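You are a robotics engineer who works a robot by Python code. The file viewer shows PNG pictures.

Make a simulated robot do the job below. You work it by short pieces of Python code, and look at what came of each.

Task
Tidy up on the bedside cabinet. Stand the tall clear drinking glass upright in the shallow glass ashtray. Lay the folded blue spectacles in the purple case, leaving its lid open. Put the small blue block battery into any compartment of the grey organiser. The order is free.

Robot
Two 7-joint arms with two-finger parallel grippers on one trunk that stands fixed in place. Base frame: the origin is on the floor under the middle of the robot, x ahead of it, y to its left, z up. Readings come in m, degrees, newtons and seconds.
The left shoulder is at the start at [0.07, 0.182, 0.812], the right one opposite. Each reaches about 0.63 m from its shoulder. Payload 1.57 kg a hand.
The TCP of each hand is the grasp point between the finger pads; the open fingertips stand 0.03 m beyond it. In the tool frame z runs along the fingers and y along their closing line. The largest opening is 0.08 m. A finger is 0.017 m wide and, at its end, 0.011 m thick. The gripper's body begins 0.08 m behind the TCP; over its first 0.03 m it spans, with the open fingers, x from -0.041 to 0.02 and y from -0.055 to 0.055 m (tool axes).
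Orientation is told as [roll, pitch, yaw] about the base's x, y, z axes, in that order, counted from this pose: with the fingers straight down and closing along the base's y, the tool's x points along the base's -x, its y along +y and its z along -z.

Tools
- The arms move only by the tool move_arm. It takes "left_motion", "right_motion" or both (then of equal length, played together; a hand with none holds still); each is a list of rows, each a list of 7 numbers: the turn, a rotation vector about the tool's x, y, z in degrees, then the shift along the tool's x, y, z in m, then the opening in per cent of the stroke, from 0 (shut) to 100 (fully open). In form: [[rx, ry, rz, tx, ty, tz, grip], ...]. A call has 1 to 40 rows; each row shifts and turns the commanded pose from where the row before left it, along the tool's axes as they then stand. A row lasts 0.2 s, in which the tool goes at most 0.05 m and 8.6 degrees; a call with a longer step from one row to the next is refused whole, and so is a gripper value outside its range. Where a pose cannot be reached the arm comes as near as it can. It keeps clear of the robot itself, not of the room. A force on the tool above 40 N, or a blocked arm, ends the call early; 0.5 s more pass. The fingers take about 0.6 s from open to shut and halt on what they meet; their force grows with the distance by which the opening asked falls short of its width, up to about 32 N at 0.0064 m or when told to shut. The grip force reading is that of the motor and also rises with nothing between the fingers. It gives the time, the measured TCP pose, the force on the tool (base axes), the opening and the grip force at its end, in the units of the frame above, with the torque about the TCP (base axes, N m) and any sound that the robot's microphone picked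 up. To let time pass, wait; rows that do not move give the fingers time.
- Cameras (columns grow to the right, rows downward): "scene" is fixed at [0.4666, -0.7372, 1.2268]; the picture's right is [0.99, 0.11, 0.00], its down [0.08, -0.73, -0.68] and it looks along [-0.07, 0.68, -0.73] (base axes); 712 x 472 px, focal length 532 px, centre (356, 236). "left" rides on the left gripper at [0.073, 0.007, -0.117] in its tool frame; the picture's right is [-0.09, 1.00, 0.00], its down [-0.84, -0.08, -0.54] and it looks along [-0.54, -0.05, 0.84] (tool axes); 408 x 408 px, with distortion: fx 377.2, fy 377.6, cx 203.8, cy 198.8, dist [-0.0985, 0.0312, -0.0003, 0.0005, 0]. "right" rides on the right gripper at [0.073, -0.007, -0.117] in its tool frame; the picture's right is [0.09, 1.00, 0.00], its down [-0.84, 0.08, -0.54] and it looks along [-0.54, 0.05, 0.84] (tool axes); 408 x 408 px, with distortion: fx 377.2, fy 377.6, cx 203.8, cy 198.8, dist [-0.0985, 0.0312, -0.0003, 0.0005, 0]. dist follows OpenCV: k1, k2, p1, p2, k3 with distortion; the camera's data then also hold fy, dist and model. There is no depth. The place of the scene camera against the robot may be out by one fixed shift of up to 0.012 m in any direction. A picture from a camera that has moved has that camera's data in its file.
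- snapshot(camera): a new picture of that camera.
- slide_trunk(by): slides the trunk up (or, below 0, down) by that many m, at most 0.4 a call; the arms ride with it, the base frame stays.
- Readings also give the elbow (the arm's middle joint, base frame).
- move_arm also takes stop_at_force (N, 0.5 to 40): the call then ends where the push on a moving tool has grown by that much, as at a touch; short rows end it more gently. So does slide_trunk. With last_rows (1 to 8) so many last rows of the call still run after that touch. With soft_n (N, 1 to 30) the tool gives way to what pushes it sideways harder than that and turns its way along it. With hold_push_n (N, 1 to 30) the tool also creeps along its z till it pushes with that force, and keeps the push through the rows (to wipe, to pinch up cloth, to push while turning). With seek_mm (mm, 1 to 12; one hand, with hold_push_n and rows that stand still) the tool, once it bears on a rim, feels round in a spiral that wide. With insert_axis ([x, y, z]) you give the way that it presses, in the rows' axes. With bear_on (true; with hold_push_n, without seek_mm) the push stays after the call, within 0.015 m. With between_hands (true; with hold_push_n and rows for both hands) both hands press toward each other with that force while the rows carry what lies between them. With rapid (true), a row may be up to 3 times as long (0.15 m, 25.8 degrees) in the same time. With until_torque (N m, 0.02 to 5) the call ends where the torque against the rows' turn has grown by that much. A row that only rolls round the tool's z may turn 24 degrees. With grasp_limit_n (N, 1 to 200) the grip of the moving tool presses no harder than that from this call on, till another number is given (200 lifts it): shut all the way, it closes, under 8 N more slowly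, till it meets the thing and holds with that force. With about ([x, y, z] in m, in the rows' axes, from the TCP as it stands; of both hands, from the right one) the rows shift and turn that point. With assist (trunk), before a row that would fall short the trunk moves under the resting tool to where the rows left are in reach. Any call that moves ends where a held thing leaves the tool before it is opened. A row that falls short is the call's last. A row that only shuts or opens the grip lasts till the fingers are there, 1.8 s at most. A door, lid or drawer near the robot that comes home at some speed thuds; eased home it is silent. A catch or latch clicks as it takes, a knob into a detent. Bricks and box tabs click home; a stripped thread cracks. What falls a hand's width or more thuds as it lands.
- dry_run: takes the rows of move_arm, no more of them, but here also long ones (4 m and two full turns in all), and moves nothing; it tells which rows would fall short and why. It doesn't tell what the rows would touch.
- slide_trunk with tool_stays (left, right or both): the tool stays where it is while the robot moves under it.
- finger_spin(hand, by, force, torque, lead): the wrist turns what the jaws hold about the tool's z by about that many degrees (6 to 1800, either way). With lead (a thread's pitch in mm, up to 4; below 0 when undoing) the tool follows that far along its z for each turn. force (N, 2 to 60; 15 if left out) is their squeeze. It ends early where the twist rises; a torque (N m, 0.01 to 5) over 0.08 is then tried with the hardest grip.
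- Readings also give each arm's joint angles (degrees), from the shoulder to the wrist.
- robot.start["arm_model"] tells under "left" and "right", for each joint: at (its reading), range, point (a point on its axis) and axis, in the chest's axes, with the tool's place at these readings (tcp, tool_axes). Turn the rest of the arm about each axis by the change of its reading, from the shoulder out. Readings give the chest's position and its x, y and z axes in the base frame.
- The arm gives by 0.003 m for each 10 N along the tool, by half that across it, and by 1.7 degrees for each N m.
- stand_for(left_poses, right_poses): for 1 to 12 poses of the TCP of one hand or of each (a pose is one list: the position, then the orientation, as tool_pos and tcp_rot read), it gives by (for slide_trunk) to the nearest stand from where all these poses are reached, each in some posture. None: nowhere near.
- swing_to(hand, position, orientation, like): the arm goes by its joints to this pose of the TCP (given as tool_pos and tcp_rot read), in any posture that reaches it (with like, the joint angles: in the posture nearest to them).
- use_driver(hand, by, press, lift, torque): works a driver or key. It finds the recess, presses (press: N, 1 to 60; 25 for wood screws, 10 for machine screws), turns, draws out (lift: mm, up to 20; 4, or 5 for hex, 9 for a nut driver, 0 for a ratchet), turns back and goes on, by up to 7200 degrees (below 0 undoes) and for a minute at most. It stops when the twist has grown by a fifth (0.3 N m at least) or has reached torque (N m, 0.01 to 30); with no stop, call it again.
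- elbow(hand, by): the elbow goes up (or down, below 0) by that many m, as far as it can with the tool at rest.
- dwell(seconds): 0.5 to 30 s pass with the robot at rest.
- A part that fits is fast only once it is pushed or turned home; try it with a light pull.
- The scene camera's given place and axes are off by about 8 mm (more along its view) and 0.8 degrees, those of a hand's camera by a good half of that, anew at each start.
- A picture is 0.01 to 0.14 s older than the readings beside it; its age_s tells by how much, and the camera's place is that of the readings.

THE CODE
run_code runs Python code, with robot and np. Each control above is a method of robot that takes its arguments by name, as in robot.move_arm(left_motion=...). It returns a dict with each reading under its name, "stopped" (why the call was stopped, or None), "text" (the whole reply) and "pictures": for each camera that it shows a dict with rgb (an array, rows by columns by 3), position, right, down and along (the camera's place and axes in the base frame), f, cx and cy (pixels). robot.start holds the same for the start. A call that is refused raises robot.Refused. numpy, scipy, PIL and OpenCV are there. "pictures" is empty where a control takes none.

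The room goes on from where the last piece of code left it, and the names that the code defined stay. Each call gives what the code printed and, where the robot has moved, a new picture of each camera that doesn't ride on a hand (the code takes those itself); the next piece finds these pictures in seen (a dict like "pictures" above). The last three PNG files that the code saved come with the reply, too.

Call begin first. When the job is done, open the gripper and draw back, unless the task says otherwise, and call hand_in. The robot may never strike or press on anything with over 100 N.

Request:
begin()

```text
The code runs in /workdir/runs/start0.
t: 0.0
left_tool_pos: [0.3427, 0.2624, 0.806]
left_tcp_rot: [-0.2, 0.0, 0.1]
left_force: [-0.4, -0.7, 0.8]
left_ft_torque: [-0.01, 0.02, -0.02]
left_grip_width: 0.0799
left_gripper_force: 0.0
left_joint angles: [136.9, 51.3, -105.8, 81.2, -64.0, 115.2, -148.2]
left_elbow: [0.1794, 0.3378, 0.9184]
right_tool_pos: [0.2445, -0.3017, 0.7615]
right_tcp_rot: [-0.2, 0.1, 0.2]
right_force: [0.1, 0.8, -0.5]
right_ft_torque: [0.01, 0.04, 0.0]
right_grip_width: 0.0801
right_gripper_force: 0.1
right_joint angles: [9.8, 109.4, 22.2, 114.8, 122.6, -108.9, 32.5]
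right_elbow: [0.0768, -0.3854, 0.8916]
trunk travel left (down, up): [-0.45, 0.49]
chest position: [0.0012, 0.0002, 0.8136]
chest axes: [[1.0, 0.0, -0.0017], [0.0, 1.0, 0.0003], [0.0017, -0.0003, 1.0]]
at 0 s; pictures: scene
```

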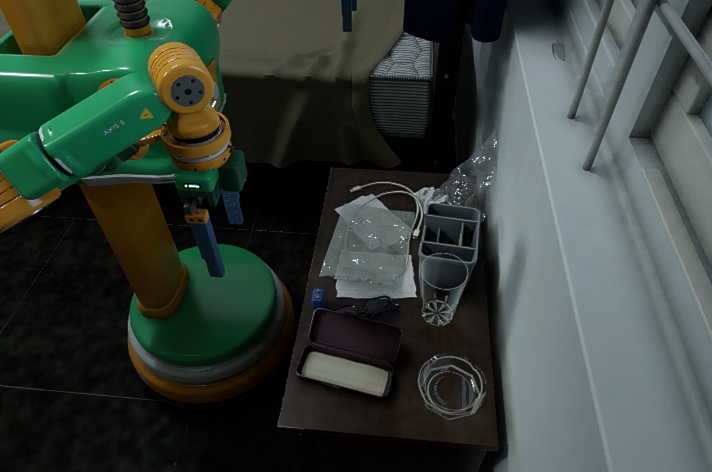

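```python
import json, cv2
from PIL import Image
s=robot.start
for k,v in s.items():
    if k!='pictures': print(k, v if k!='text' else '')
p=s['pictures']
for k in p:
    print(k,{a:b for a,b in p[k].items() if a!='rgb'})
im=p['scene']['rgb']
Image.fromarray(im[150:460,260:520]).resize((1040,1240),Image.LANCZOS).save('crop.png')
```

```text
stopped None
text 
t 0.0
left_tool_pos [0.3427, 0.2624, 0.806]
left_tcp_rot [-0.2, 0.0, 0.1]
left_force [-0.4, -0.7, 0.8]
left_ft_torque [-0.01, 0.02, -0.02]
left_grip_width 0.0799
left_gripper_force 0.0
left_joint angles [136.9, 51.3, -105.8, 81.2, -64.0, 115.2, -148.2]
left_elbow [0.1794, 0.3378, 0.9184]
right_tool_pos [0.2445, -0.3017, 0.7615]
right_tcp_rot [-0.2, 0.1, 0.2]
right_force [0.1, 0.8, -0.5]
right_ft_torque [0.01, 0.04, 0.0]
right_grip_width 0.0801
right_gripper_force 0.1
right_joint angles [9.8, 109.4, 22.2, 114.8, 122.6, -108.9, 32.5]
right_elbow [0.0768, -0.3854, 0.8916]
trunk travel left (down, up) [-0.45, 0.49]
chest position [0.0012, 0.0002, 0.8136]
chest axes [[1.0, 0.0, -0.0017], [0.0, 1.0, 0.0003], [0.0017, -0.0003, 1.0]]
arm_model {'left': {'at': [136.86, 51.3, -105.8, 81.18, -64.03, 115.21, -148.25], 'range': [[-66.0, 170.0], [-23.0, 147.0], [-147.0, 147.0], [2.0, 144.0], [-164.0, 164.0], [-115.0, 115.0], [-172.0, 172.0]], 'point': [[0.0686, 0.13, -0.0001], [0.0686, 0.1823, -0.0001], [0.0965, 0.2334, 0.0298], [0.1777, 0.3393, 0.1078], [0.2343, 0.328, 0.1443], [0.3397, 0.2629, 0.2031], [0.3398, 0.2628, 0.1481]], 'axis': [[0.0, -1.0, 0.0003], [-0.7309, 0.0002, 0.6825], [-0.4267, -0.7805, -0.4568], [0.5582, 0.17, -0.8121], [-0.7685, 0.4747, -0.4289], [0.5255, 0.8508, 0.0001], [-0.0029, 0.0017, 1.0]], 'slides': [False, False, False, False, False, False, False], 'tcp': [0.3403, 0.2625, -0.0069], 'tool_axes': [[-1.0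, -0.0009, -0.0029], [-0.0009, 1.0, -0.0017], [0.0029, -0.0017, -1.0]]}, 'right': {'at': [9.82, 109.41, 22.18, 114.83, 122.58, -108.94, 32.47], 'range': [[-66.0, 170.0], [-23.0, 147.0], [-147.0, 147.0], [2.0, 144.0], [-164.0, 164.0], [-115.0, 115.0], [-172.0, 172.0]], 'point': [[0.0686, -0.1296, 0.0], [0.0686, -0.1818, 0.0], [0.0648, -0.2436, 0.0214], [0.0751, -0.3849, 0.0829], [0.1333, -0.37, 0.1154], [0.2425, -0.3001, 0.16], [0.2426, -0.3002, 0.105]], 'axis': [[0.0, -1.0, 0.0003], [-0.985, 0.0, -0.1723], [-0.0573, -0.9431, 0.3276], [-0.5223, 0.308, 0.7952], [0.7962, 0.51, 0.3255], [0.5385, -0.8426, 0.0029], [0.0024, -0.0019, -1.0]], 'slides': [False, False, False, False, False, False, False], 'tcp': [0.243, -0.3005, -0.05], 'tool_axes': [[-1.0, -0.002, -0.0024], [-0.002, 1.0, -0.0019], [0.0024, -0.0019, -1.0]]}}
scene {'position': array([ 0.4666, -0.7372,  1.2268]), 'right': array([0.9944, 0.106 , 0.    ]), 'down': array([ 0.0775, -0.7267, -0.6826]), 'along': array([-0.0724,  0.6787, -0.7308]), 'f': 532.5, 'cx': 356.0, 'cy': 236.0, 'age_s': 0.09}
right {'position': array([ 0.1723, -0.3081,  0.8788]), 'right': array([-0.0936,  0.9956, -0.0024]), 'down': array([0.8368, 0.08  , 0.5415]), 'along': array([ 0.5393,  0.0487, -0.8407]), 'f': 377.2, 'cx': 203.8, 'cy': 198.8, 'fy': 377.6, 'dist': array([-0.0985,  0.0312, -0.0003,  0.0005,  0.    ]), 'model': 'radial', 'age_s': 0.037}
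left {'position': array([0.2702, 0.2684, 0.9231]), 'right': array([ 9.100e-02,  9.958e-01, -9.000e-04]), 'down': array([ 0.8373, -0.0761,  0.5415]), 'along': array([ 0.5392, -0.0502, -0.8407]), 'f': 377.2, 'cx': 203.8, 'cy': 198.8, 'fy': 377.6, 'dist': array([-0.0985,  0.0312, -0.0003,  0.0005,  0.    ]), 'model': 'radial', 'age_s': 0.03}
at 0 s; pictures: crop.png
```

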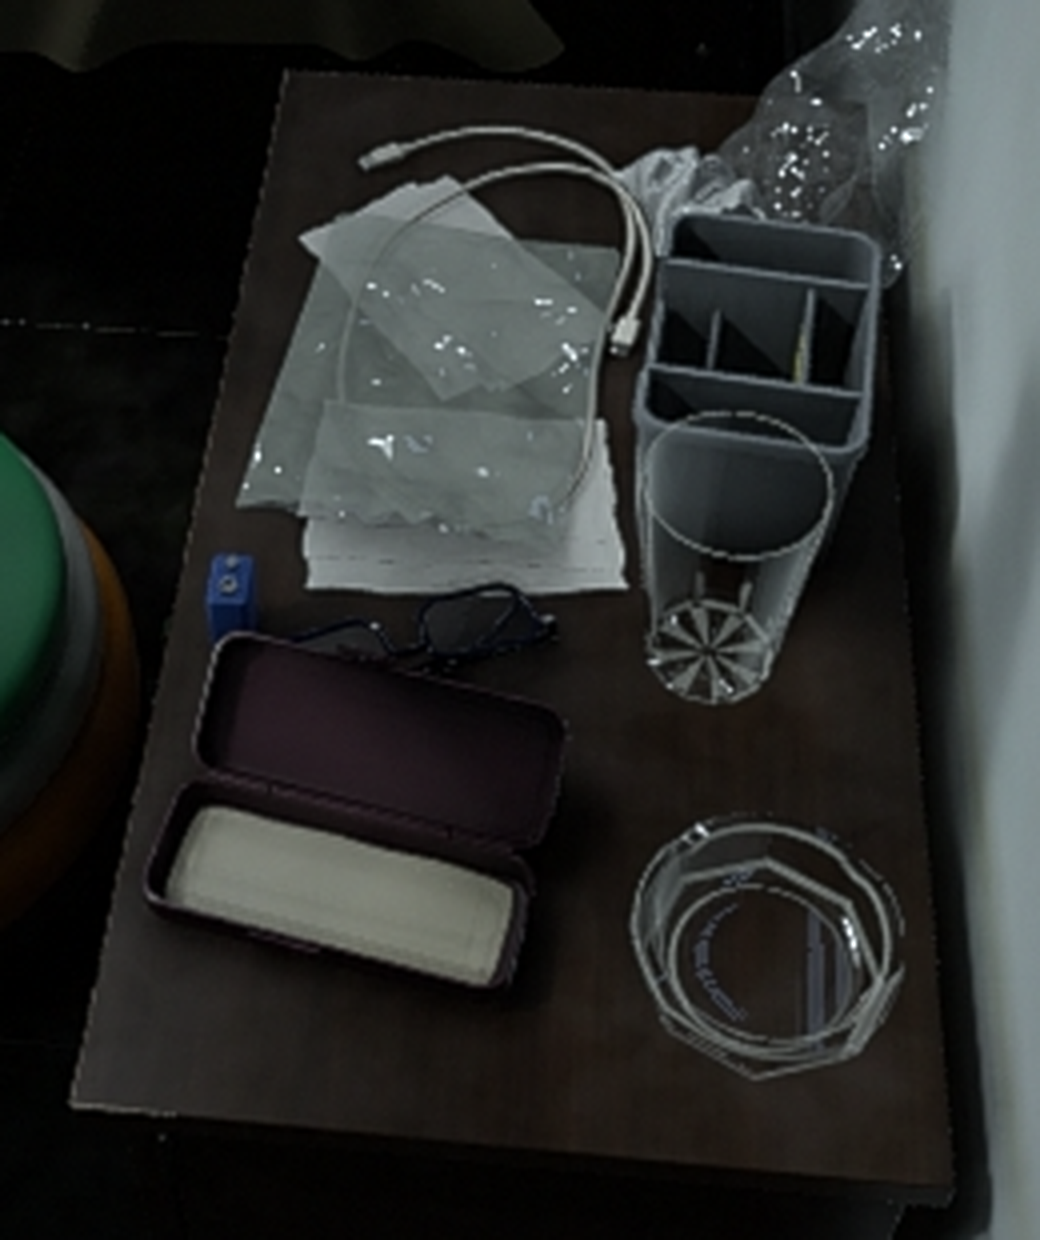

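```python
from scipy.spatial.transform import Rotation as Rot
R0=np.diag([-1.,1,-1])
def rpy2R(rpy): return Rot.from_euler('xyz',rpy,degrees=True).as_matrix()@R0
def R2rpy(R): return Rot.from_matrix(R@R0.T).as_euler('xyz',degrees=True)
def ray(c,u,v):
    if 'dist' in c and c['dist'] is not None:
        K=np.array([[c['f'],0,c['cx']],[0,c.get('fy',c['f']),c['cy']],[0,0,1]])
        x,y=cv2.undistortPoints(np.array([[[u,v]]],float),K,np.array(c['dist']))[0,0]
    else:
        x=(u-c['cx'])/c['f'];y=(v-c['cy'])/c['f']
    d=x*np.array(c['right'])+y*np.array(c['down'])+np.array(c['along'])
    return np.array(c['position']),d/np.linalg.norm(d)
def onz(c,u,v,z):
    o,d=ray(c,u,v); return o+d*(z-o[2])/d[2]
def proj(c,P):
    P=np.atleast_2d(P)-np.array(c['position'])
    Q=np.stack([P@c['right'],P@c['down'],P@c['along']],1)
    K=np.array([[c['f'],0,c['cx']],[0,c.get('fy',c['f']),c['cy']],[0,0,1]])
    d=np.array(c['dist']) if 'dist' in c else np.zeros(5)
    return cv2.projectPoints(Q,np.zeros(3),np.zeros(3),K,d)[0][:,0]
def tri(obs):
    A=np.zeros((3,3));b=np.zeros(3)
    for c,u,v in obs:
        o,d=ray(c,u,v);M=np.eye(3)-np.outer(d,d);A+=M;b+=M@o
    P=np.linalg.solve(A,b)
    return P,[np.round(proj(c,P)[0]-[u,v],1) for c,u,v in obs]
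def save(c,name,box=None,sc=2,gamma=1.0):
    im=c['rgb']
    if box: im=im[box[1]:box[3],box[0]:box[2]]
    im=(255*(im/255.)**gamma).astype(np.uint8)
    Image.fromarray(im).resize((int(im.shape[1]*sc),int(im.shape[0]*sc)),Image.LANCZOS).save(name)
S0=p['scene']
save(p['right'],'r.png',gamma=0.7);save(p['left'],'l.png',gamma=0.7)
for z in (0.45,0.5,0.55,0.6):
    print(z,[np.round(onz(S0,u,v,z),3) for u,v in [(279,426),(497,447),(331,168),(437,312)]])
```

```text
0.45 [array([ 0.316, -0.415,  0.45 ]), array([ 0.639, -0.412,  0.45 ]), array([0.311, 0.188, 0.45 ]), array([ 0.551, -0.183,  0.45 ])]
0.5 [array([ 0.326, -0.436,  0.5  ]), array([ 0.627, -0.433,  0.5  ]), array([0.321, 0.128, 0.5  ]), array([ 0.546, -0.218,  0.5  ])]
0.55 [array([ 0.336, -0.457,  0.55 ]), array([ 0.616, -0.454,  0.55 ]), array([0.331, 0.069, 0.55 ]), array([ 0.54 , -0.254,  0.55 ])]
0.6 [array([ 0.345, -0.477,  0.6  ]), array([ 0.605, -0.475,  0.6  ]), array([0.341, 0.009, 0.6  ]), array([ 0.535, -0.29 ,  0.6  ])]
at 0 s; pictures: r.png, l.png
```

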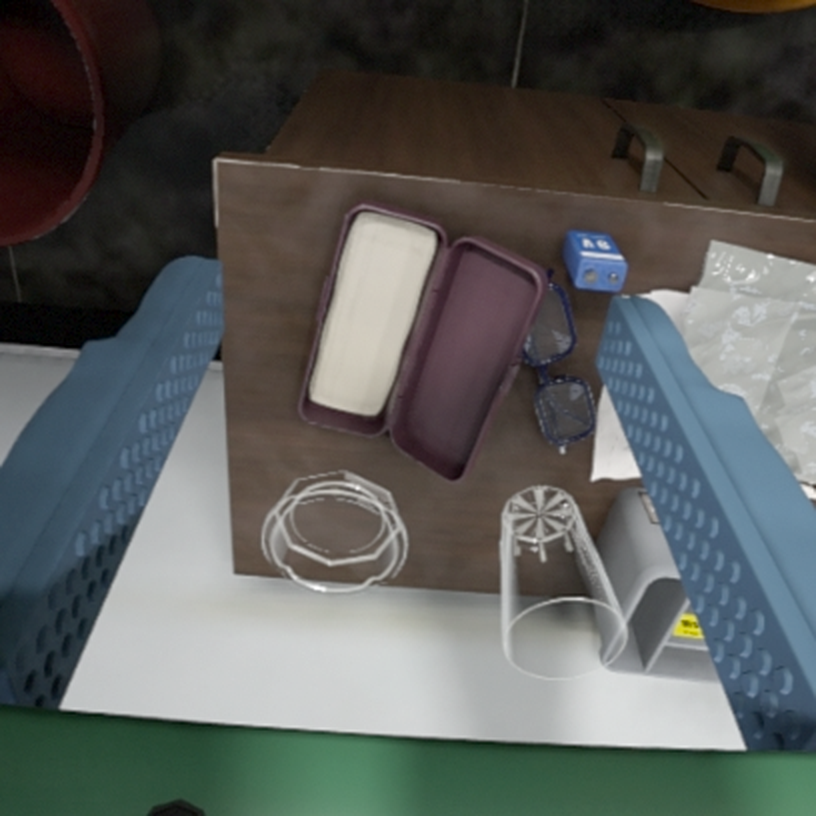

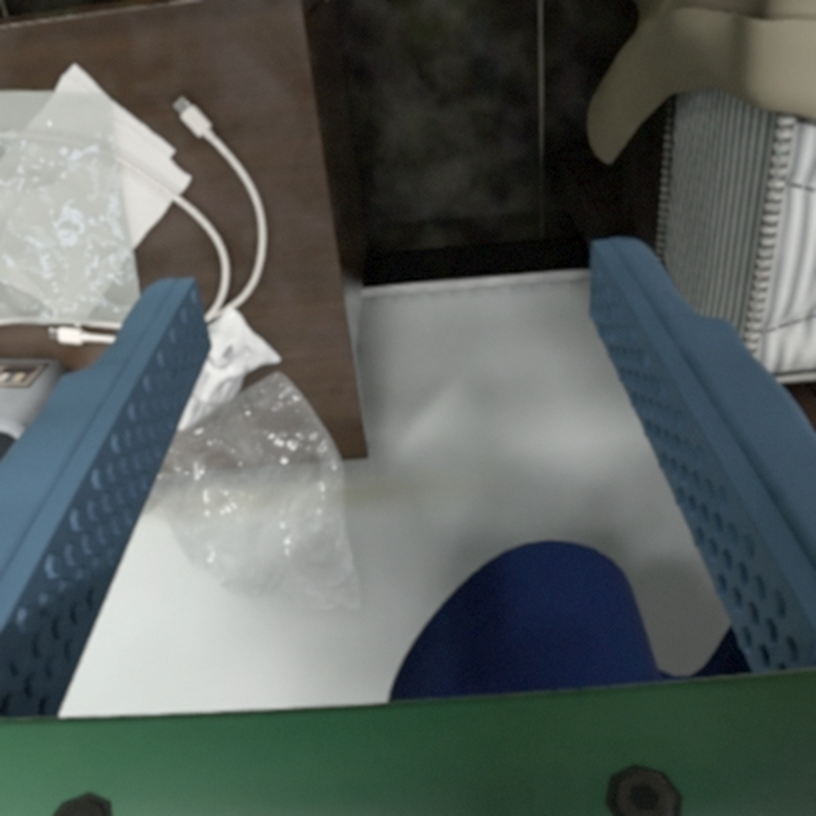

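```python
Ra=p['right'];La=p['left']
def T(n,obs):
    P,e=tri(obs);print(n,np.round(P,4),e);return P
T('corner near',[(S0,278.5,426),(Ra,108,79.5)])
T('corner far',[(S0,497.5,446),(Ra,117,286.5)])
T('glass base',[(S0,437,312.5),(Ra,270,257)])
T('glass top',[(S0,445,271),(Ra,282.5,319)])
T('batt',[(S0,317,295),(Ra,301,138)])
T('usb',[(S0,351,190),(La,90,51)])
T('paper',[(S0,335,209.5),(La,37,32)])
T('ash',[(S0,452,385),(Ra,168,268)])
```

```text
corner near [ 0.3074 -0.4092  0.4282] [array([-2.9,  1.8]), array([2.5, 3.6])]
corner far [ 0.6405 -0.4081  0.4399] [array([-0.7,  1. ]), array([0.7, 0.8])]
glass base [ 0.5534 -0.1709  0.4347] [array([ 0.4, -0.9]), array([-0.8, -0.9])]
glass top [ 0.5532 -0.1722  0.5551] [array([ 0.6, -1.5]), array([-1.5, -1.5])]
batt [ 0.3388 -0.1794  0.4675] [array([ 0.6, -0.8]), array([-1.1, -1.1])]
usb [0.3567 0.1218 0.4454] [array([-3.3,  0.5]), array([2.3, 5.9])]
paper [0.3286 0.0612 0.4423] [array([-3.9,  0.3]), array([3. , 6.8])]
ash [ 0.5733 -0.3253  0.4569] [array([-0.4,  0.6]), array([0.5, 0.5])]
at 0 s; pictures: none, as the robot has not moved
```

```python
ST={'r':robot.start}
def pose(h='right'):
    r=ST['r'];return np.array(r[h+'_tool_pos']),rpy2R(r[h+'_tcp_rot'])
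GR={'right':100,'left':100}
def rows_to(P0,Ra_,P1,R1,g,step=0.03,ang=6,n=None):
    rv=Rot.from_matrix(Ra_.T@R1).as_rotvec()
    d=np.array(P1)-P0
    if n is None: n=int(max(1,np.ceil(np.linalg.norm(d)/step),np.ceil(np.degrees(np.linalg.norm(rv))/ang)))
    rows=[];R=Ra_.copy()
    for i in range(n):
        t=R.T@(d/n)
        rows.append([*np.degrees(rv/n),*t,g])
        R=R@Rot.from_rotvec(rv/n).as_matrix()
    return [[float(x) for x in r] for r in rows]
def show(r,h='right'):
    print('t',r['t'],'pos',r[h+'_tool_pos'],'rot',r[h+'_tcp_rot'],'F',r[h+'_force'],'T',r[h+'_ft_torque'],'w',r[h+'_grip_width'],'gf',r[h+'_gripper_force'],'stopped',r['stopped'])
    print('   joints',r[h+'_joint angles'],'elbow',r[h+'_elbow'],'chest',r.get('chest position'), {k:v for k,v in r.items() if 'sound' in k or 'hear' in k})
def upd(r):
    d=dict(ST['r']);d.update(r);ST['r']=d;return r
def go(P,rpy=None,h='right',g=None,step=0.03,ang=6,dry=False,R=None,**kw):
    P0,Rc=pose(h)
    R1=R if R is not None else (Rc if rpy is None else rpy2R(rpy))
    if g is None: g=GR[h]
    rows=rows_to(P0,Rc,P,R1,g,step,ang)
    if dry:
        r=robot.dry_run(**{h+'_motion':rows});print(r['text']);return r
    GR[h]=g
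    r=upd(robot.move_arm(**{h+'_motion':rows},**kw));show(r,h);return r
def snap(h='right'):
    r=robot.snapshot(camera=h);c=r['pictures'][h]
    if h!='scene': c['tcp']=pose(h)
    return c
r=go([0.30,-0.22,0.72],[0,0,0],dry=True)
r=go([0.30,-0.22,0.72],[0,0,0])
print(r['text'])
Rb=snap();save(Rb,'r.png',gamma=0.8)
```

```text
every row is in reach
t 1.4 pos [0.3002, -0.2187, 0.7207] rot [-0.3, 0.2, 0.2] F [-1.0, -0.4, 0.5] T [0.0, 0.02, -0.01] w 0.0801 gf 0.1 stopped None
   joints [-18.4, 131.6, 32.1, 115.9, 128.6, -80.0, 40.8] elbow [0.1353, -0.3385, 0.9547] chest [0.0014, 0.0003, 0.8136] {}
t: 1.4
left_tool_pos: [0.3423, 0.2622, 0.8061]
left_tcp_rot: [-0.2, 0.1, 0.1]
left_force: [0.0, 0.3, -0.1]
left_ft_torque: [0.0, 0.03, -0.03]
left_grip_width: 0.0799
left_gripper_force: 0.0
left_joint angles: [136.9, 51.3, -105.8, 81.3, -64.0, 115.3, -148.1]
left_elbow: [0.1794, 0.3378, 0.9184]
right_tool_pos: [0.3002, -0.2187, 0.7207]
right_tcp_rot: [-0.3, 0.2, 0.2]
right_force: [-1.0, -0.4, 0.5]
right_ft_torque: [0.0, 0.02, -0.01]
right_grip_width: 0.0801
right_gripper_force: 0.1
right_joint angles: [-18.4, 131.6, 32.1, 115.9, 128.6, -80.0, 40.8]
right_elbow: [0.1353, -0.3385, 0.9547]
right joints allow a turn about the tool's z of: [140.0, -220.0]
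trunk travel left (down, up): [-0.45, 0.49]
chest position: [0.0014, 0.0003, 0.8136]
chest axes: [[1.0, 0.0, -0.0019], [0.0, 1.0, 0.0001], [0.0019, -0.0001, 1.0]]
at 1 s; pictures: scene, r.png
```

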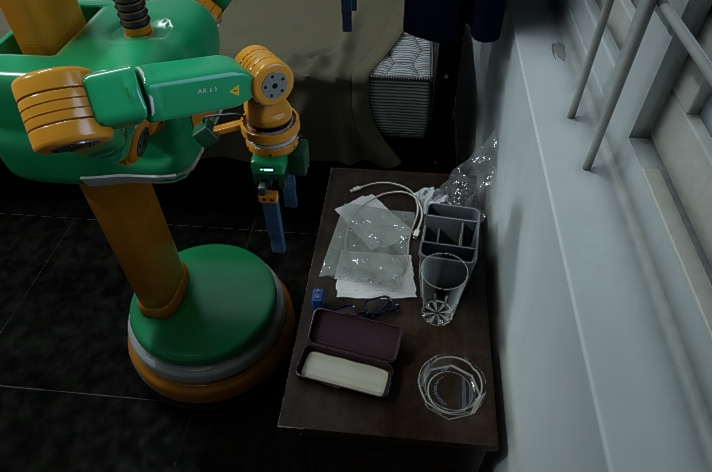

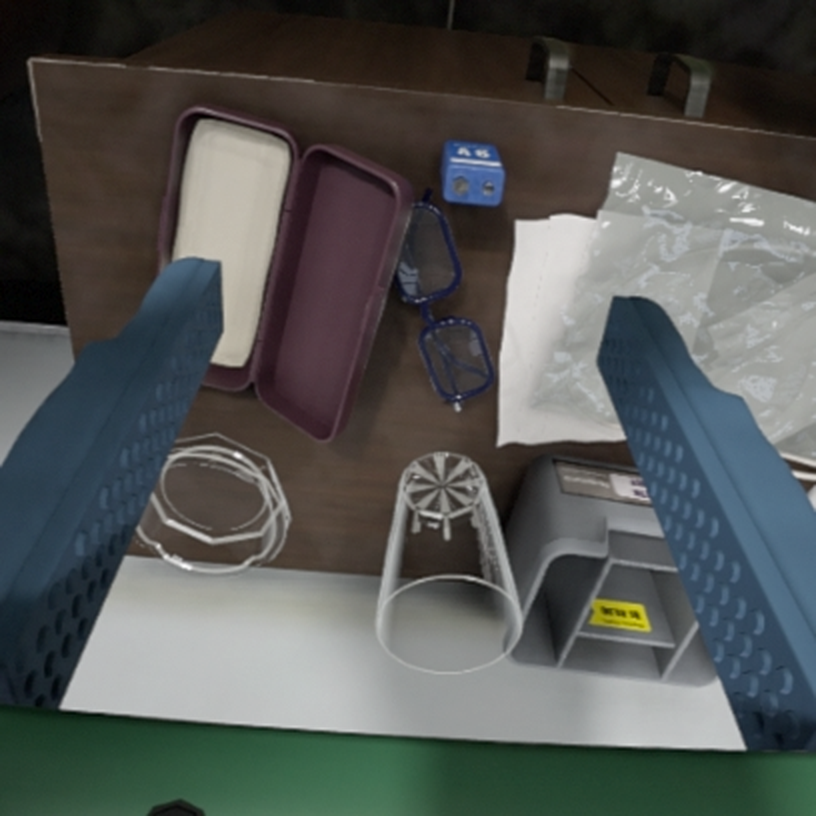

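```python
r=go([0.36,-0.12,0.68],[0,0,0])
Rc_=snap();save(Rc_,'r1.png',gamma=0.8)
r=go([0.40,-0.16,0.64],[0,15,0],dry=True)
```

```text
t 3.0 pos [0.3618, -0.1195, 0.6813] rot [0.2, -0.1, -0.4] F [-1.3, -0.3, 0.0] T [-0.01, 0.01, -0.04] w 0.0801 gf 0.1 stopped None
   joints [-57.7, 146.7, 67.3, 99.9, 115.6, -82.1, 59.8] elbow [0.24, -0.2852, 0.9109] chest [0.0012, 0.0013, 0.8145] {}
right hand would fall short: row 2, 3 (row 2: joint 1, 2 at its end (1 is at the shoulder); short by 0.022 m and 5.0 degrees; another posture of the arm reaches the last pose; with assist the robot looks for a place from which the rows are in reach)
at 3 s; pictures: scene, r1.png
```

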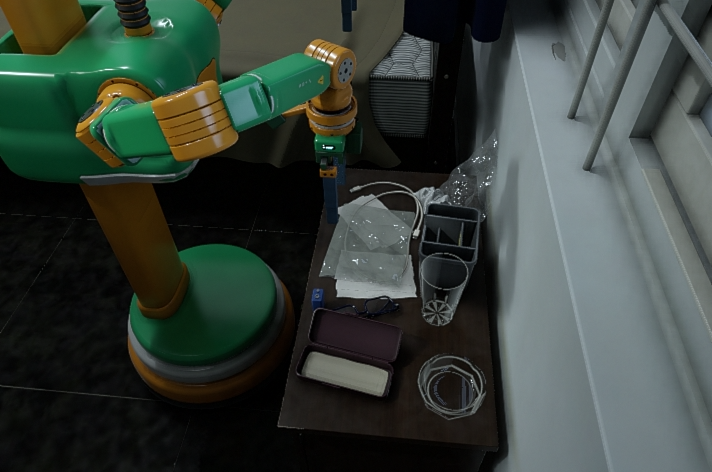

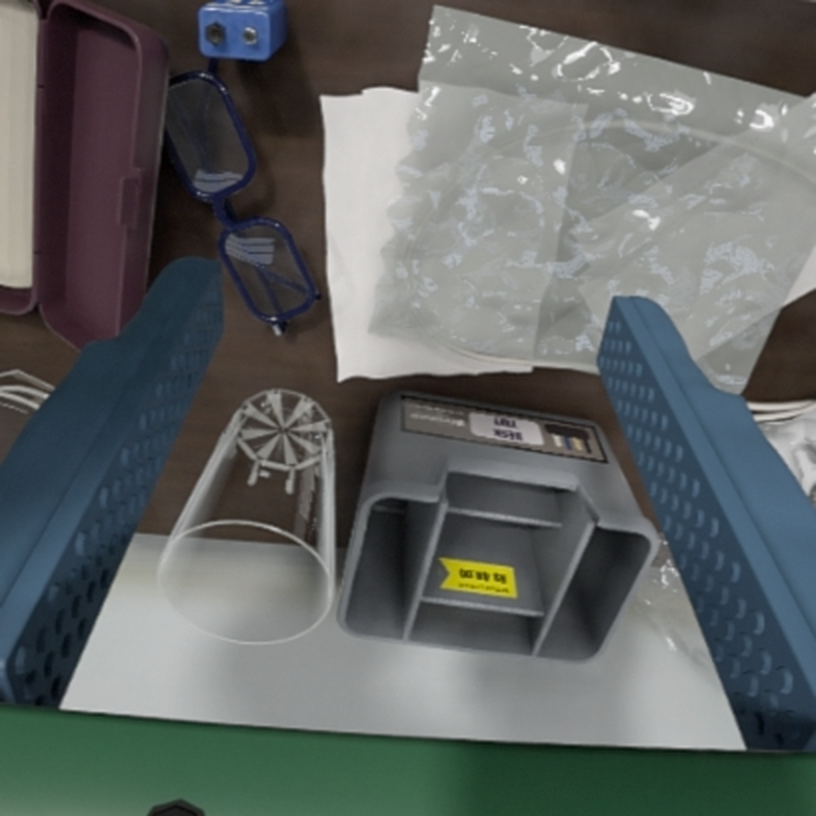

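```python
from scipy.optimize import least_squares
AM=robot.start['arm_model']
def fk(q,h='right',chest=None,allp=False):
    m=AM[h];R=np.eye(3);t=np.zeros(3);pts=[]
    if chest is None: chest=np.array(ST['r']['chest position'])
    for i in range(7):
        a=np.array(m['axis'][i]);a=a/np.linalg.norm(a);pt=np.array(m['point'][i])
        pts.append(R@pt+t+chest)
        Ri=Rot.from_rotvec(a*np.radians(q[i]-m['at'][i])).as_matrix()
        t=t+R@(pt-Ri@pt);R=R@Ri
    P=R@np.array(m['tcp'])+t+chest
    Rt=R@np.array(m['tool_axes']).T
    return (P,Rt,pts) if allp else (P,Rt)
P,R=fk(ST['r']['right_joint angles']);print(P,R2rpy(R))
def ik(P,R,h='right',chest=None,q0=None,n=30,seed=0,w=0.02):
    rg=np.array(AM[h]['range']);mid=rg.mean(1);half=(rg[:,1]-rg[:,0])/2
    rs=np.random.RandomState(seed);out=[]
    def f(q):
        p_,R_=fk(q,h,chest)
        return np.r_[(p_-P)*100,Rot.from_matrix(R_@R.T).as_rotvec()*20,w*((q-mid)/half)**3*5]
    starts=[np.clip(q0,rg[:,0]+1e-3,rg[:,1]-1e-3)] if q0 is not None else [rs.uniform(rg[:,0],rg[:,1]) for _ in range(n)]
    for s_ in starts:
        o=least_squares(f,s_,bounds=(rg[:,0],rg[:,1]),max_nfev=60,x_scale=50)
        e=np.linalg.norm(o.fun[:6])
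        if e<0.15 or q0 is not None:
            if not any(np.abs(o.x-x[0]).max()<15 for x in out):
                out.append((o.x,np.min(half-np.abs(o.x-mid)),fk(o.x,h,chest,True)[2][3],e))
    out.sort(key=lambda x:-x[1]);return out
def pik(P,rpy,h='right',cz=None,n=12):
    ch=None if cz is None else np.array([0.001,0,cz])
    o=ik(np.array(P),rpy2R(rpy),h,ch,n=n)
    print(P,rpy,h,cz)
    for x in o[:4]: print('    ',np.round(x[0]),'margin',round(x[1]),'elbow',np.round(x[2],2))
    return o
for cz in (0.81,0.70):
    pik([0.34,-0.18,0.47],[0,0,0],cz=cz)
    pik([0.42,-0.2,0.46],[0,0,0],cz=cz)
    pik([0.553,-0.17,0.52],[0,-50,0],cz=cz)
    pik([0.573,-0.325,0.53],[0,-50,0],cz=cz)
```

```text
[ 0.35904791 -0.11935089  0.68444167] [ 0.21240542 -0.3900853  -0.30258724]
[0.34, -0.18, 0.47] [0, 0, 0] right 0.81
     [  70.   48.  -97.  102. -109.   71. -122.] margin 42 elbow [ 0.22 -0.33  0.75]
     [ 63.  48. -88. 102.  68. -76.  56.] margin 39 elbow [ 0.21 -0.33  0.74]
     [  50.   47.  -71.  102. -118.   84. -128.] margin 31 elbow [ 0.2  -0.33  0.71]
     [  17.  -15.   13.  102.  -20. -115.  -17.] margin 0 elbow [ 0.15 -0.13  0.61]
[0.42, -0.2, 0.46] [0, 0, 0] right 0.81
     [ 58.  33. -71.  65.  66. -80.  30.] margin 35 elbow [ 0.24 -0.28  0.71]
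     [  71.   34.  -96.   65.  -98.   69. -146.] margin 26 elbow [ 0.25 -0.29  0.75]
     [  38.   -5.   14.   65.  -12. -102.  -10.] margin 13 elbow [ 0.22 -0.17  0.65]
     [ 46. -20.  45.  65. 137.  93. 153.] margin 3 elbow [ 0.23 -0.12  0.68]
[0.553, -0.17, 0.52] [0, -50, 0] right 0.81
     [ 61.  35. -85.  76.  20. -45.  71.] margin 58 elbow [ 0.24 -0.29  0.72]
     [ 40.  26. -47.  76.  13. -51.  43.] margin 49 elbow [ 0.21 -0.26  0.66]
     [ 28.   3.  -8.  76.   0. -54.   8.] margin 26 elbow [ 0.19 -0.19  0.63]
     [  68.   34.  -96.   76. -158.   43. -101.] margin 6 elbow [ 0.25 -0.29  0.74]
[0.573, -0.325, 0.53] [0, -50, 0] right 0.81
     [ 56.  44. -65.  51.  64. -26.   9.] margin 49 elbow [ 0.22 -0.32  0.72]
     [ 44.  34. -27.  51.  47. -38.  -6.] margin 49 elbow [ 0.21 -0.3   0.69]
     [ 46.   7.  37.  51.  10. -53. -43.] margin 30 elbow [ 0.24 -0.22  0.67]
     [ 79.  -0. 118.  51. 141.  43.  89.] margin 23 elbow [ 0.28 -0.2   0.76]
[0.34, -0.18, 0.47] [0, 0, 0] right 0.7
     [  93.   53.  -99.  112.  -91.   83. -120.] margin 32 elbow [ 0.22 -0.34  0.71]
     [ 91.  53. -97. 112.  88. -84.  60.] margin 31 elbow [ 0.22 -0.34  0.7 ]
     [ 78.  53. -80. 112.  83. -93.  59.] margin 22 elbow [ 0.22 -0.34  0.67]
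     [ -58.  139.   42.  112.  -75.   59. -123.] margin 8 elbow [ 0.23 -0.31  0.78]
[0.42, -0.2, 0.46] [0, 0, 0] right 0.7
     [  90.   41.  -98.   79.  -88.   82. -141.] margin 31 elbow [ 0.25 -0.31  0.7 ]
     [ 80.  41. -81.  79.  82. -91.  38.] margin 24 elbow [ 0.25 -0.31  0.67]
     [ 57. -23.  40.  79. 130. 114. 147.] margin 0 elbow [ 0.25 -0.11  0.6 ]
     [113. -23. 140.  79.  56.  58. 144.] margin 0 elbow [ 0.27 -0.11  0.77]
[0.553, -0.17, 0.52] [0, -50, 0] right 0.7
     [ 55.  33. -48.  91.  27. -71.  42.] margin 44 elbow [ 0.24 -0.29  0.6 ]
     [ 41.  13. -17.  91.   9. -79.  17.] margin 36 elbow [ 0.23 -0.22  0.55]
     [  82.   41.  -90.   91. -141.   57. -114.] margin 23 elbow [ 0.25 -0.31  0.68]
     [  63.   38.  -63.   91. -148.   66. -129.] margin 16 elbow [ 0.24 -0.3   0.63]
[0.573, -0.325, 0.53] [0, -50, 0] right 0.7
     [ 68.  53. -63.  68.  62. -46.  16.] margin 66 elbow [ 0.21 -0.34  0.66]
     [ 55.  46. -35.  68.  50. -56.   8.] margin 59 elbow [ 0.21 -0.33  0.62]
     [ 48.  25.   3.  68.  27. -70. -12.] margin 45 elbow [ 0.23 -0.28  0.59]
     [ 66.  -5.  58.  68. -17. -74. -52.] margin 18 elbow [ 0.27 -0.18  0.62]
at 3 s; pictures: none, as the robot has not moved
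```

```python
r=go([0.30,-0.28,0.72],[0,0,0])
q0=np.array(ST['r']['right_joint angles'])
o=ik(np.array([0.33,-0.30,0.66]),rpy2R([0,0,0]),q0=np.array([95,60,-85,105,90,-90,50.]));print(o)
q1=o[0][0]
for a in np.linspace(0,1,9):
    P,R,pts=fk(q0*(1-a)+q1*a,allp=True);print(np.round(P,2),np.round(R[:,2],2),np.round(pts[3],2),np.round(pts[5],2))
```

```text
t 4.7 pos [0.3008, -0.2805, 0.7183] rot [0.4, -0.4, 0.4] F [-0.6, -0.7, -0.2] T [-0.01, -0.02, 0.01] w 0.0801 gf 0.1 stopped None
   joints [-38.3, 107.5, 60.8, 111.5, 111.1, -103.2, 37.4] elbow [0.1293, -0.3843, 0.8713] chest [0.0018, 0.0007, 0.8123] {}
[(array([107.21575262,  73.98038414, -95.71101404, 105.11272274,
        97.51125829, -99.29871503,  31.51283981]), np.float64(15.70128497422128), array([ 0.14912945, -0.38476895,  0.83452824]), np.float64(0.0003713776893031451))]
[ 0.3  -0.28  0.72] [ 0.01  0.01 -1.  ] [ 0.13 -0.38  0.87] [ 0.3  -0.28  0.93]
[ 0.29 -0.31  0.71] [ 0.03  0.01 -1.  ] [ 0.11 -0.39  0.87] [ 0.29 -0.31  0.92]
[ 0.28 -0.33  0.7 ] [ 0.03  0.05 -1.  ] [ 0.09 -0.4   0.85] [ 0.28 -0.34  0.91]
[ 0.28 -0.33  0.69] [ 0.04  0.11 -0.99] [ 0.09 -0.4   0.84] [ 0.28 -0.35  0.9 ]
[ 0.29 -0.33  0.67] [ 0.03  0.16 -0.99] [ 0.09 -0.4   0.82] [ 0.28 -0.36  0.88]
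[ 0.3  -0.31  0.66] [ 0.02  0.19 -0.98] [ 0.1  -0.4   0.81] [ 0.29 -0.35  0.87]
[ 0.31 -0.3   0.65] [ 0.    0.17 -0.99] [ 0.12 -0.39  0.81] [ 0.31 -0.34  0.86]
[ 0.32 -0.29  0.65] [-0.01  0.11 -0.99] [ 0.14 -0.39  0.82] [ 0.32 -0.32  0.86]
[ 0.33 -0.3   0.66] [ 0.  0. -1.] [ 0.15 -0.38  0.83] [ 0.33 -0.3   0.87]
at 5 s; pictures: scene
```

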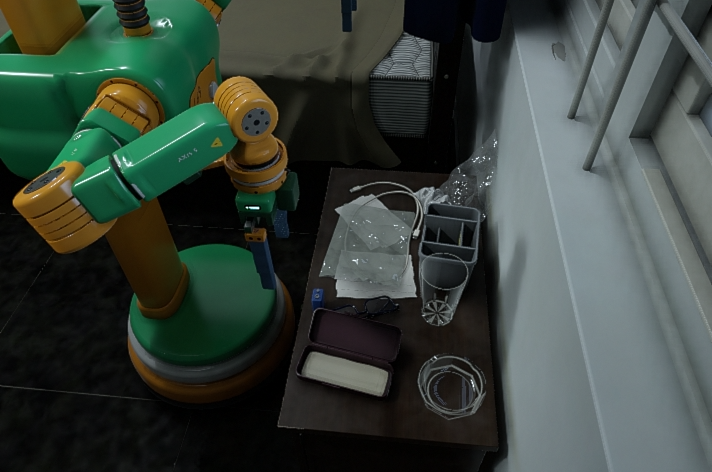

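```python
Rd=snap()
r=upd(robot.swing_to(hand='right',position=[0.33,-0.30,0.66],orientation=[0,0,0],like=[float(x) for x in q1]));show(r)
Re=snap();save(Re,'r1.png',gamma=0.8)
r=go([0.31,-0.19,0.60],[0,0,0],dry=True)
r=go([0.31,-0.19,0.60],[0,0,0])
Rf=snap();save(Rf,'r2.png',gamma=0.8)
```

```text
t 8.6 pos [0.3306, -0.2988, 0.6605] rot [0.1, -0.1, 0.0] F [-1.0, -0.6, -0.3] T [0.01, 0.01, 0.03] w 0.0801 gf 0.1 stopped None
   joints [101.7, 74.3, -89.4, 105.7, 96.4, -100.3, 32.1] elbow [0.1483, -0.3869, 0.8314] chest [0.0019, -0.0004, 0.8158] {}
every row is in reach
t 10.3 pos [0.3105, -0.1907, 0.6008] rot [-0.2, 0.0, -0.1] F [0.6, 0.6, 0.4] T [-0.05, 0.02, -0.01] w 0.0801 gf 0.1 stopped None
   joints [92.2, 60.3, -93.4, 123.9, 89.8, -88.3, 63.7] elbow [0.2001, -0.3614, 0.8162] chest [0.0023, -0.0006, 0.8136] {}
at 10 s; pictures: scene, r1.png, r2.png
```

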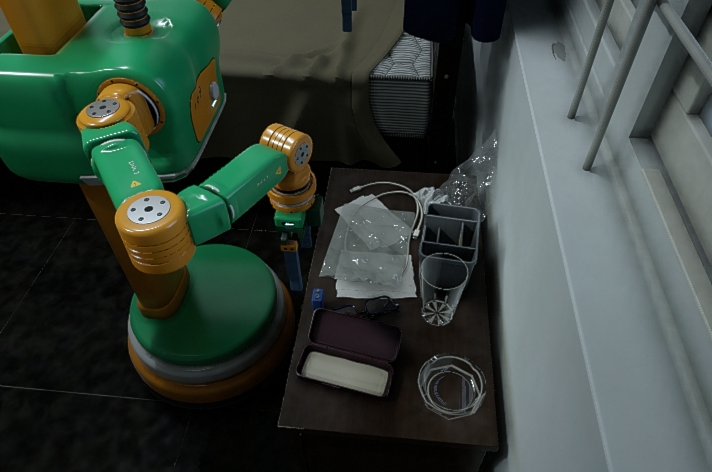

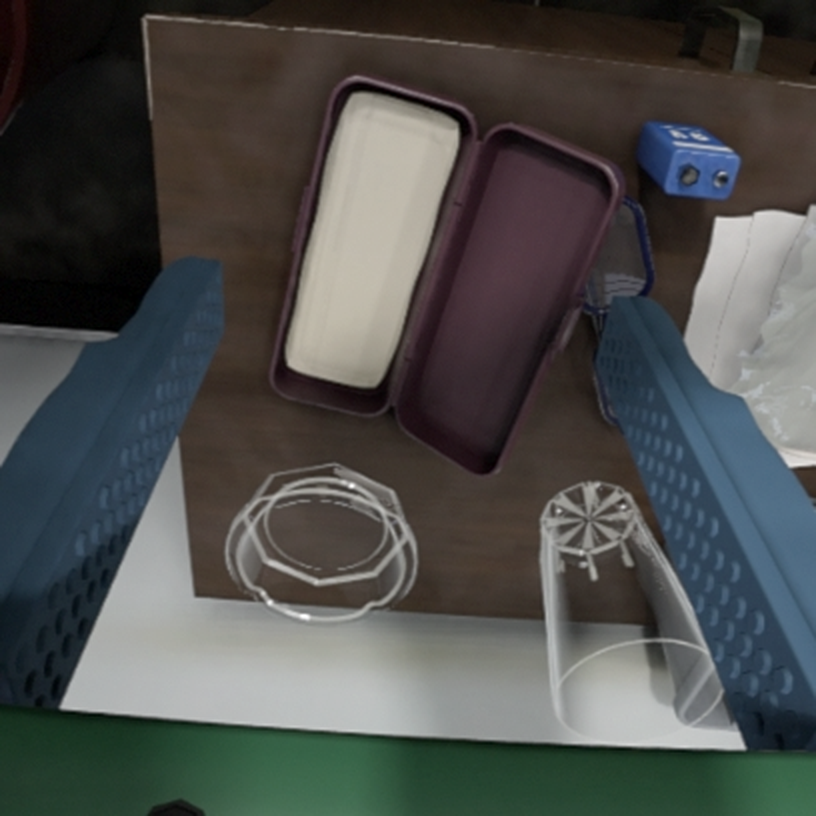

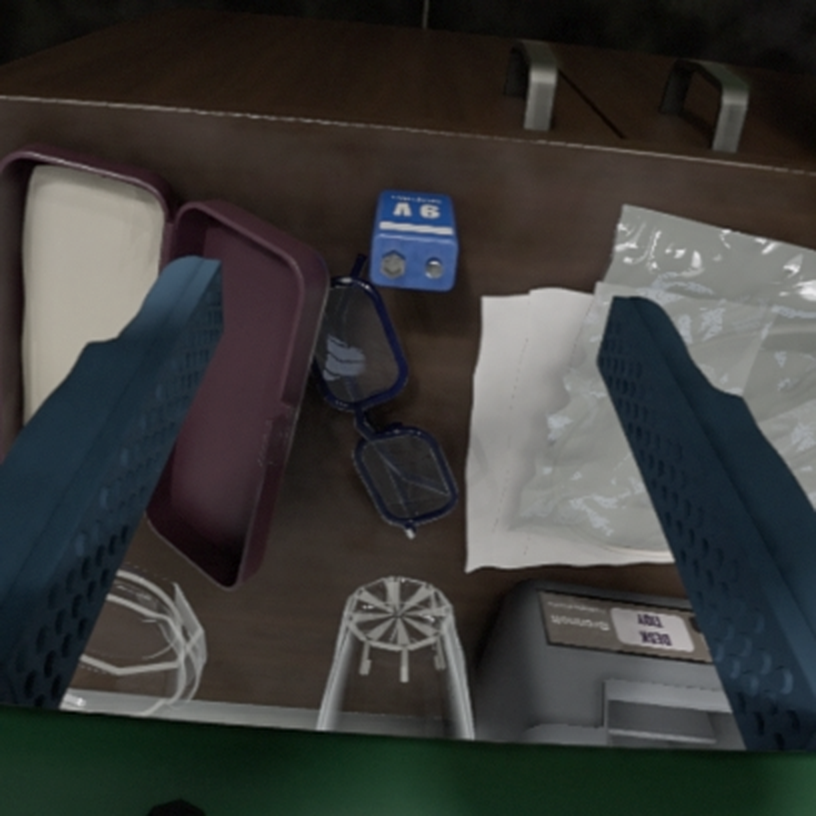

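```python
r=go([0.40,-0.13,0.60],[0,0,-80],dry=True)
r=go([0.36,-0.27,0.60],[0,0,45],dry=True)
print(ST['r']['text'])
```

```text
every row is in reach
every row is in reach
t: 10.3
left_tool_pos: [0.3426, 0.2617, 0.8051]
left_tcp_rot: [-0.2, 0.1, 0.1]
left_force: [0.1, 0.0, 0.1]
left_ft_torque: [0.03, -0.01, 0.0]
left_grip_width: 0.0799
left_gripper_force: 0.1
left_joint angles: [136.5, 51.5, -105.3, 81.6, -64.2, 115.3, -147.9]
left_elbow: [0.1791, 0.3393, 0.9192]
right_tool_pos: [0.3105, -0.1907, 0.6008]
right_tcp_rot: [-0.2, 0.0, -0.1]
right_force: [0.6, 0.6, 0.4]
right_ft_torque: [-0.05, 0.02, -0.01]
right_grip_width: 0.0801
right_gripper_force: 0.1
right_joint angles: [92.2, 60.3, -93.4, 123.9, 89.8, -88.3, 63.7]
right_elbow: [0.2001, -0.3614, 0.8162]
right joints allow a turn about the tool's z of: [110.0, -230.0]
trunk travel left (down, up): [-0.45, 0.49]
chest position: [0.0023, -0.0006, 0.8136]
chest axes: [[1.0, 0.0, -0.0023], [0.0, 1.0, 0.0], [0.0023, 0.0, 1.0]]
at 10 s; pictures: scene
```

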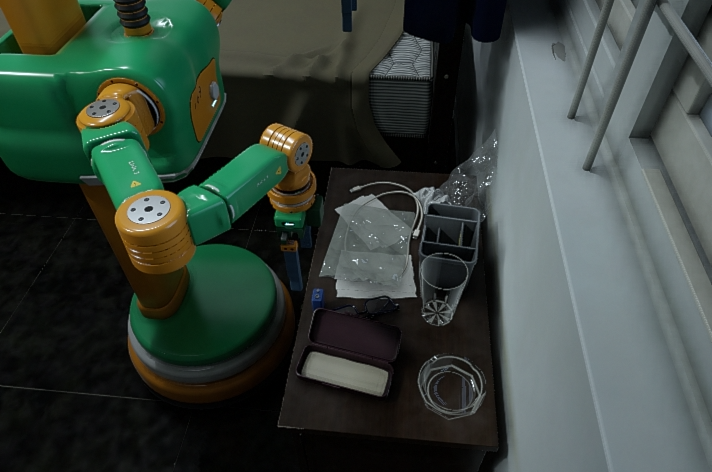

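```python
r=go([0.36,-0.27,0.62],[0,0,45])
Rg=snap();save(Rg,'r1.png',gamma=0.8)
r=go([0.41,-0.13,0.62],[0,0,-80])
Rh=snap();save(Rh,'r2.png',gamma=0.8)
r=go([0.41,-0.14,0.54],[0,0,-80])
Ri=snap();save(Ri,'r3.png',gamma=0.8)
```

```text
t 12.3 pos [0.36, -0.2709, 0.6179] rot [0.5, 0.2, 45.1] F [0.5, -0.2, 0.0] T [0.04, 0.0, 0.01] w 0.0801 gf 0.0 stopped None
   joints [95.1, 64.9, -92.7, 100.4, 92.8, -91.5, -9.7] elbow [0.1808, -0.371, 0.8223] chest [0.0025, -0.0007, 0.8133] {}
t 17.5 pos [0.4093, -0.1312, 0.6214] rot [0.4, -0.1, -80.1] F [0.1, -0.2, -0.4] T [-0.01, -0.02, 0.03] w 0.0801 gf 0.1 stopped None
   joints [97.5, 31.9, -95.8, 85.3, 96.2, -88.3, 133.1] elbow [0.2652, -0.2814, 0.8343] chest [0.0029, 0.001, 0.811] {}
t 18.7 pos [0.4089, -0.1395, 0.5403] rot [0.1, 0.0, -80.1] F [0.0, 0.2, 0.0] T [0.04, 0.0, -0.02] w 0.0801 gf 0.0 stopped None
   joints [85.9, 32.1, -99.5, 82.9, 87.8, -77.9, 131.5] elbow [0.2661, -0.2773, 0.7904] chest [0.0028, 0.0011, 0.811] {}
at 19 s; pictures: scene, r1.png, r2.png, r3.png
```

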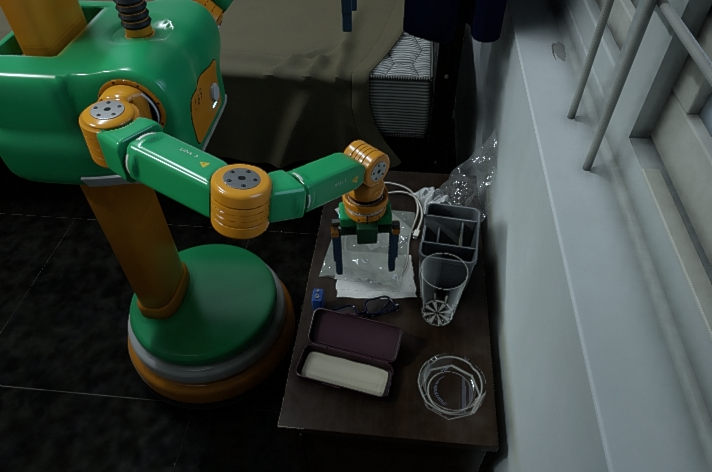

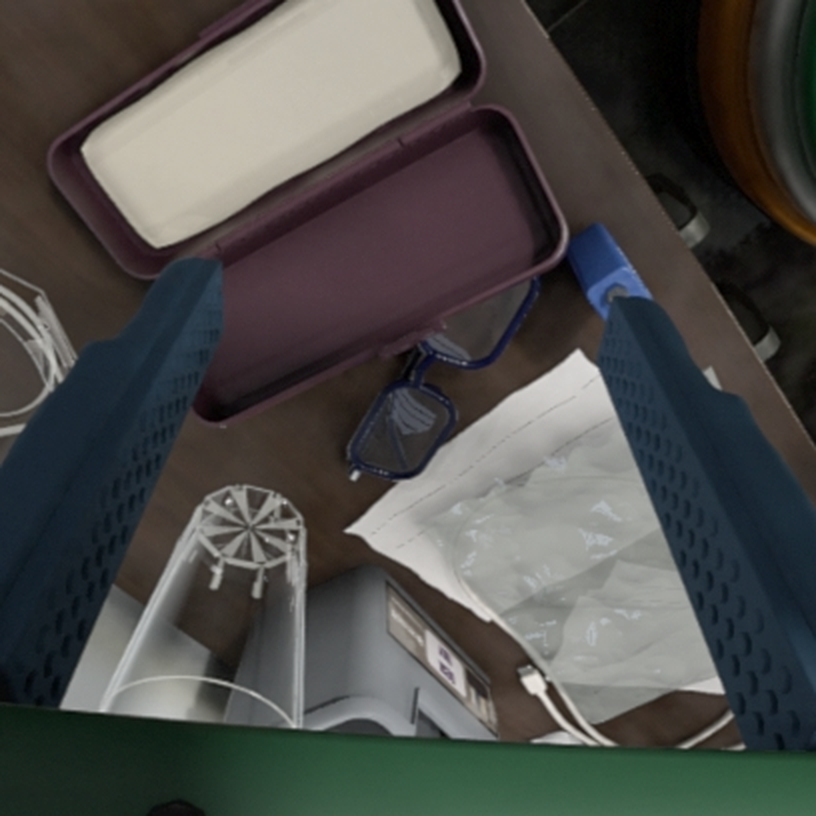

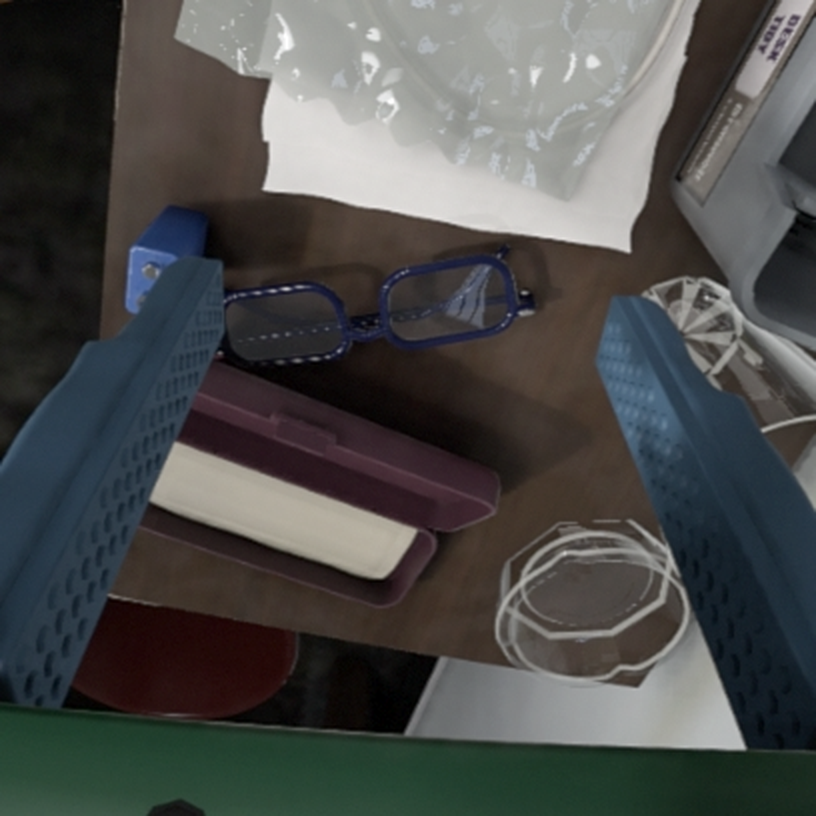

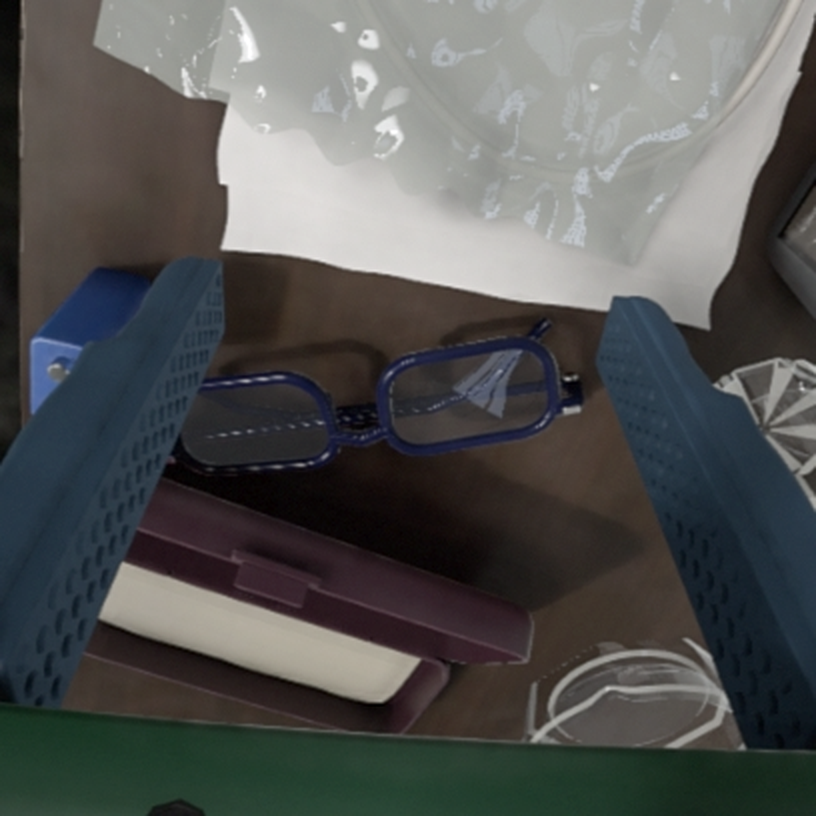

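```python
Ra['tcp']=(np.array(robot.start['right_tool_pos']),rpy2R(robot.start['right_tcp_rot']))
V=dict(a=Ra,b=Rb,c=Rc_,e=Re,f=Rf,g=Rg,h=Rh,i=Ri)
OB={'A':dict(a=(591,481),b=(498,446),c=(338,382),f=(467,572),g=(344,530),h=(630,251),i=(709,329)),
'B':dict(b=(516,220),c=(321,96),e=(716,217),f=(482,296),g=(580,349),h=(263,190),i=(221,249)),
'C':dict(a=(711,241),b=(617,152),c=(435,6),f=(624,205),h=(176,38),i=(95,44)),
'D':dict(a=(540,513),b=(443,485),c=(283,429),e=(588,518),f=(398,612),g=(250,526),i=(765,425)),
'E':dict(a=(216,159),b=(30,59),e=(143,16)),
'F':dict(a=(234,573),e=(194,596),h=(639,687)),
'G':dict(a=(591,275),b=(461,186),c=(215,33),e=(688,175),f=(393,264)),
'H':dict(a=(613,277),b=(488,187),c=(250,36),e=(721,179),f=(434,267),h=(150,270),i=(57,371)),
'I':dict(a=(562,449),b=(457,407),c=(278,329),f=(409,532),g=(355,474),h=(527,311),i=(571,409))}
def corr(c,x):
    c2=dict(c);M=np.stack([c['right'],c['down'],c['along']],1)
    U,_,Vt=np.linalg.svd(M);M=U@Vt
    M2=M@Rot.from_rotvec(x[3:6]).as_matrix()
    c2['position']=np.array(c['position'])+M@x[:3];c2['right'],c2['down'],c2['along']=M2.T
    return c2
names=list(OB)
P0=[tri([(V[k],u/2,v/2) for k,(u,v) in OB[n].items()])[0] for n in names]
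def res(x):
    out=[]
    cs={k:corr(V[k],x) for k in V}
    for j,n in enumerate(names):
        P=x[6+3*j:9+3*j]
        for k,(u,v) in OB[n].items(): out+=list(proj(cs[k],P)[0]-[u/2,v/2])
    return np.r_[out,x[:3]/0.005*0.8,x[3:6]/0.008*0.8]
x0=np.r_[np.zeros(6),np.ravel(P0)]
print('before',np.sqrt(np.mean(res(x0)**2)))
o=least_squares(res,x0,x_scale=0.001,loss='soft_l1');print('after',np.sqrt(np.mean(o.fun**2)),o.x[:3],np.degrees(o.x[3:6]))
XC=o.x[:6].copy();PT={n:o.x[6+3*j:9+3*j] for j,n in enumerate(names)}
for j,n in enumerate(names): print(n,np.round(P0[j],4),np.round(PT[n],4))
print(np.round(o.fun,1))
print(np.sqrt(np.diag(np.linalg.inv(o.jac.T@o.jac)))[:9])
```

```text
before 1.6026859350116094
after 0.6693523707101731 [-0.00100899  0.00215077  0.0003642 ] [ 0.04834856 -0.31083739 -0.08874496]
A [ 0.5042 -0.1452  0.4532] [ 0.5039 -0.1484  0.4554]
B [ 0.3567 -0.1588  0.4532] [ 0.3573 -0.1615  0.4565]
C [ 0.317  -0.1125  0.4502] [ 0.3174 -0.1154  0.4541]
D [ 0.5411 -0.1752  0.4493] [ 0.5422 -0.1783  0.4507]
E [ 0.2961 -0.4072  0.4509] [ 0.2981 -0.4106  0.4517]
F [ 0.632  -0.4082  0.4483] [ 0.631  -0.4111  0.4503]
G [ 0.3269 -0.1941  0.4997] [ 0.3292 -0.1967  0.4998]
H [ 0.3282 -0.1815  0.4975] [ 0.3288 -0.1839  0.5003]
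I [ 0.4686 -0.1764  0.4658] [ 0.4683 -0.1791  0.4686]
[ 0.2 -0.5 -0.7  1.1  0.7 -0.9 -1.4 -0.2  0.4  0.5  0.1 -0.   0.2  0.
 -0.2  1.3  0.3 -0.7  0.1 -0.7 -0.5  0.3  0.   0.1 -1.  -0.7  0.8  0.3
  0.9 -0.7  0.1  1.7  0.3 -0.7 -0.9  0.2 -1.7 -1.4  0.9  0.8 -0.  -0.1
 -0.5  1.   1.2  0.1 -0.1 -0.4 -0.5  0.4 -0.   0.3 -0.5 -0.3 -0.2 -0.5
 -0.3  1.1  0.4 -0.3 -0.1  0.1  0.  -0.  -0.  -0.   0.5  0.  -0.5  1.1
  0.9 -0.1  0.2 -0.8 -0.8  0.1  1.1  0.  -0.   1.8  0.5 -0.8  0.2 -1.2
 -0.7  0.2 -1.2 -0.1  2.2  0.3  0.4 -0.4 -0.3  0.7 -0.  -0.1 -0.6 -0.1
  0.1  0.2 -0.9  0.   0.6 -0.3 -0.2  0.3  0.1  0.1 -0.5 -0.2]
[0.00082866 0.00353099 0.00532129 0.00253334 0.00235675 0.00278326
 0.00084836 0.00065233 0.00650947]
at 19 s; pictures: none, as the robot has not moved
```

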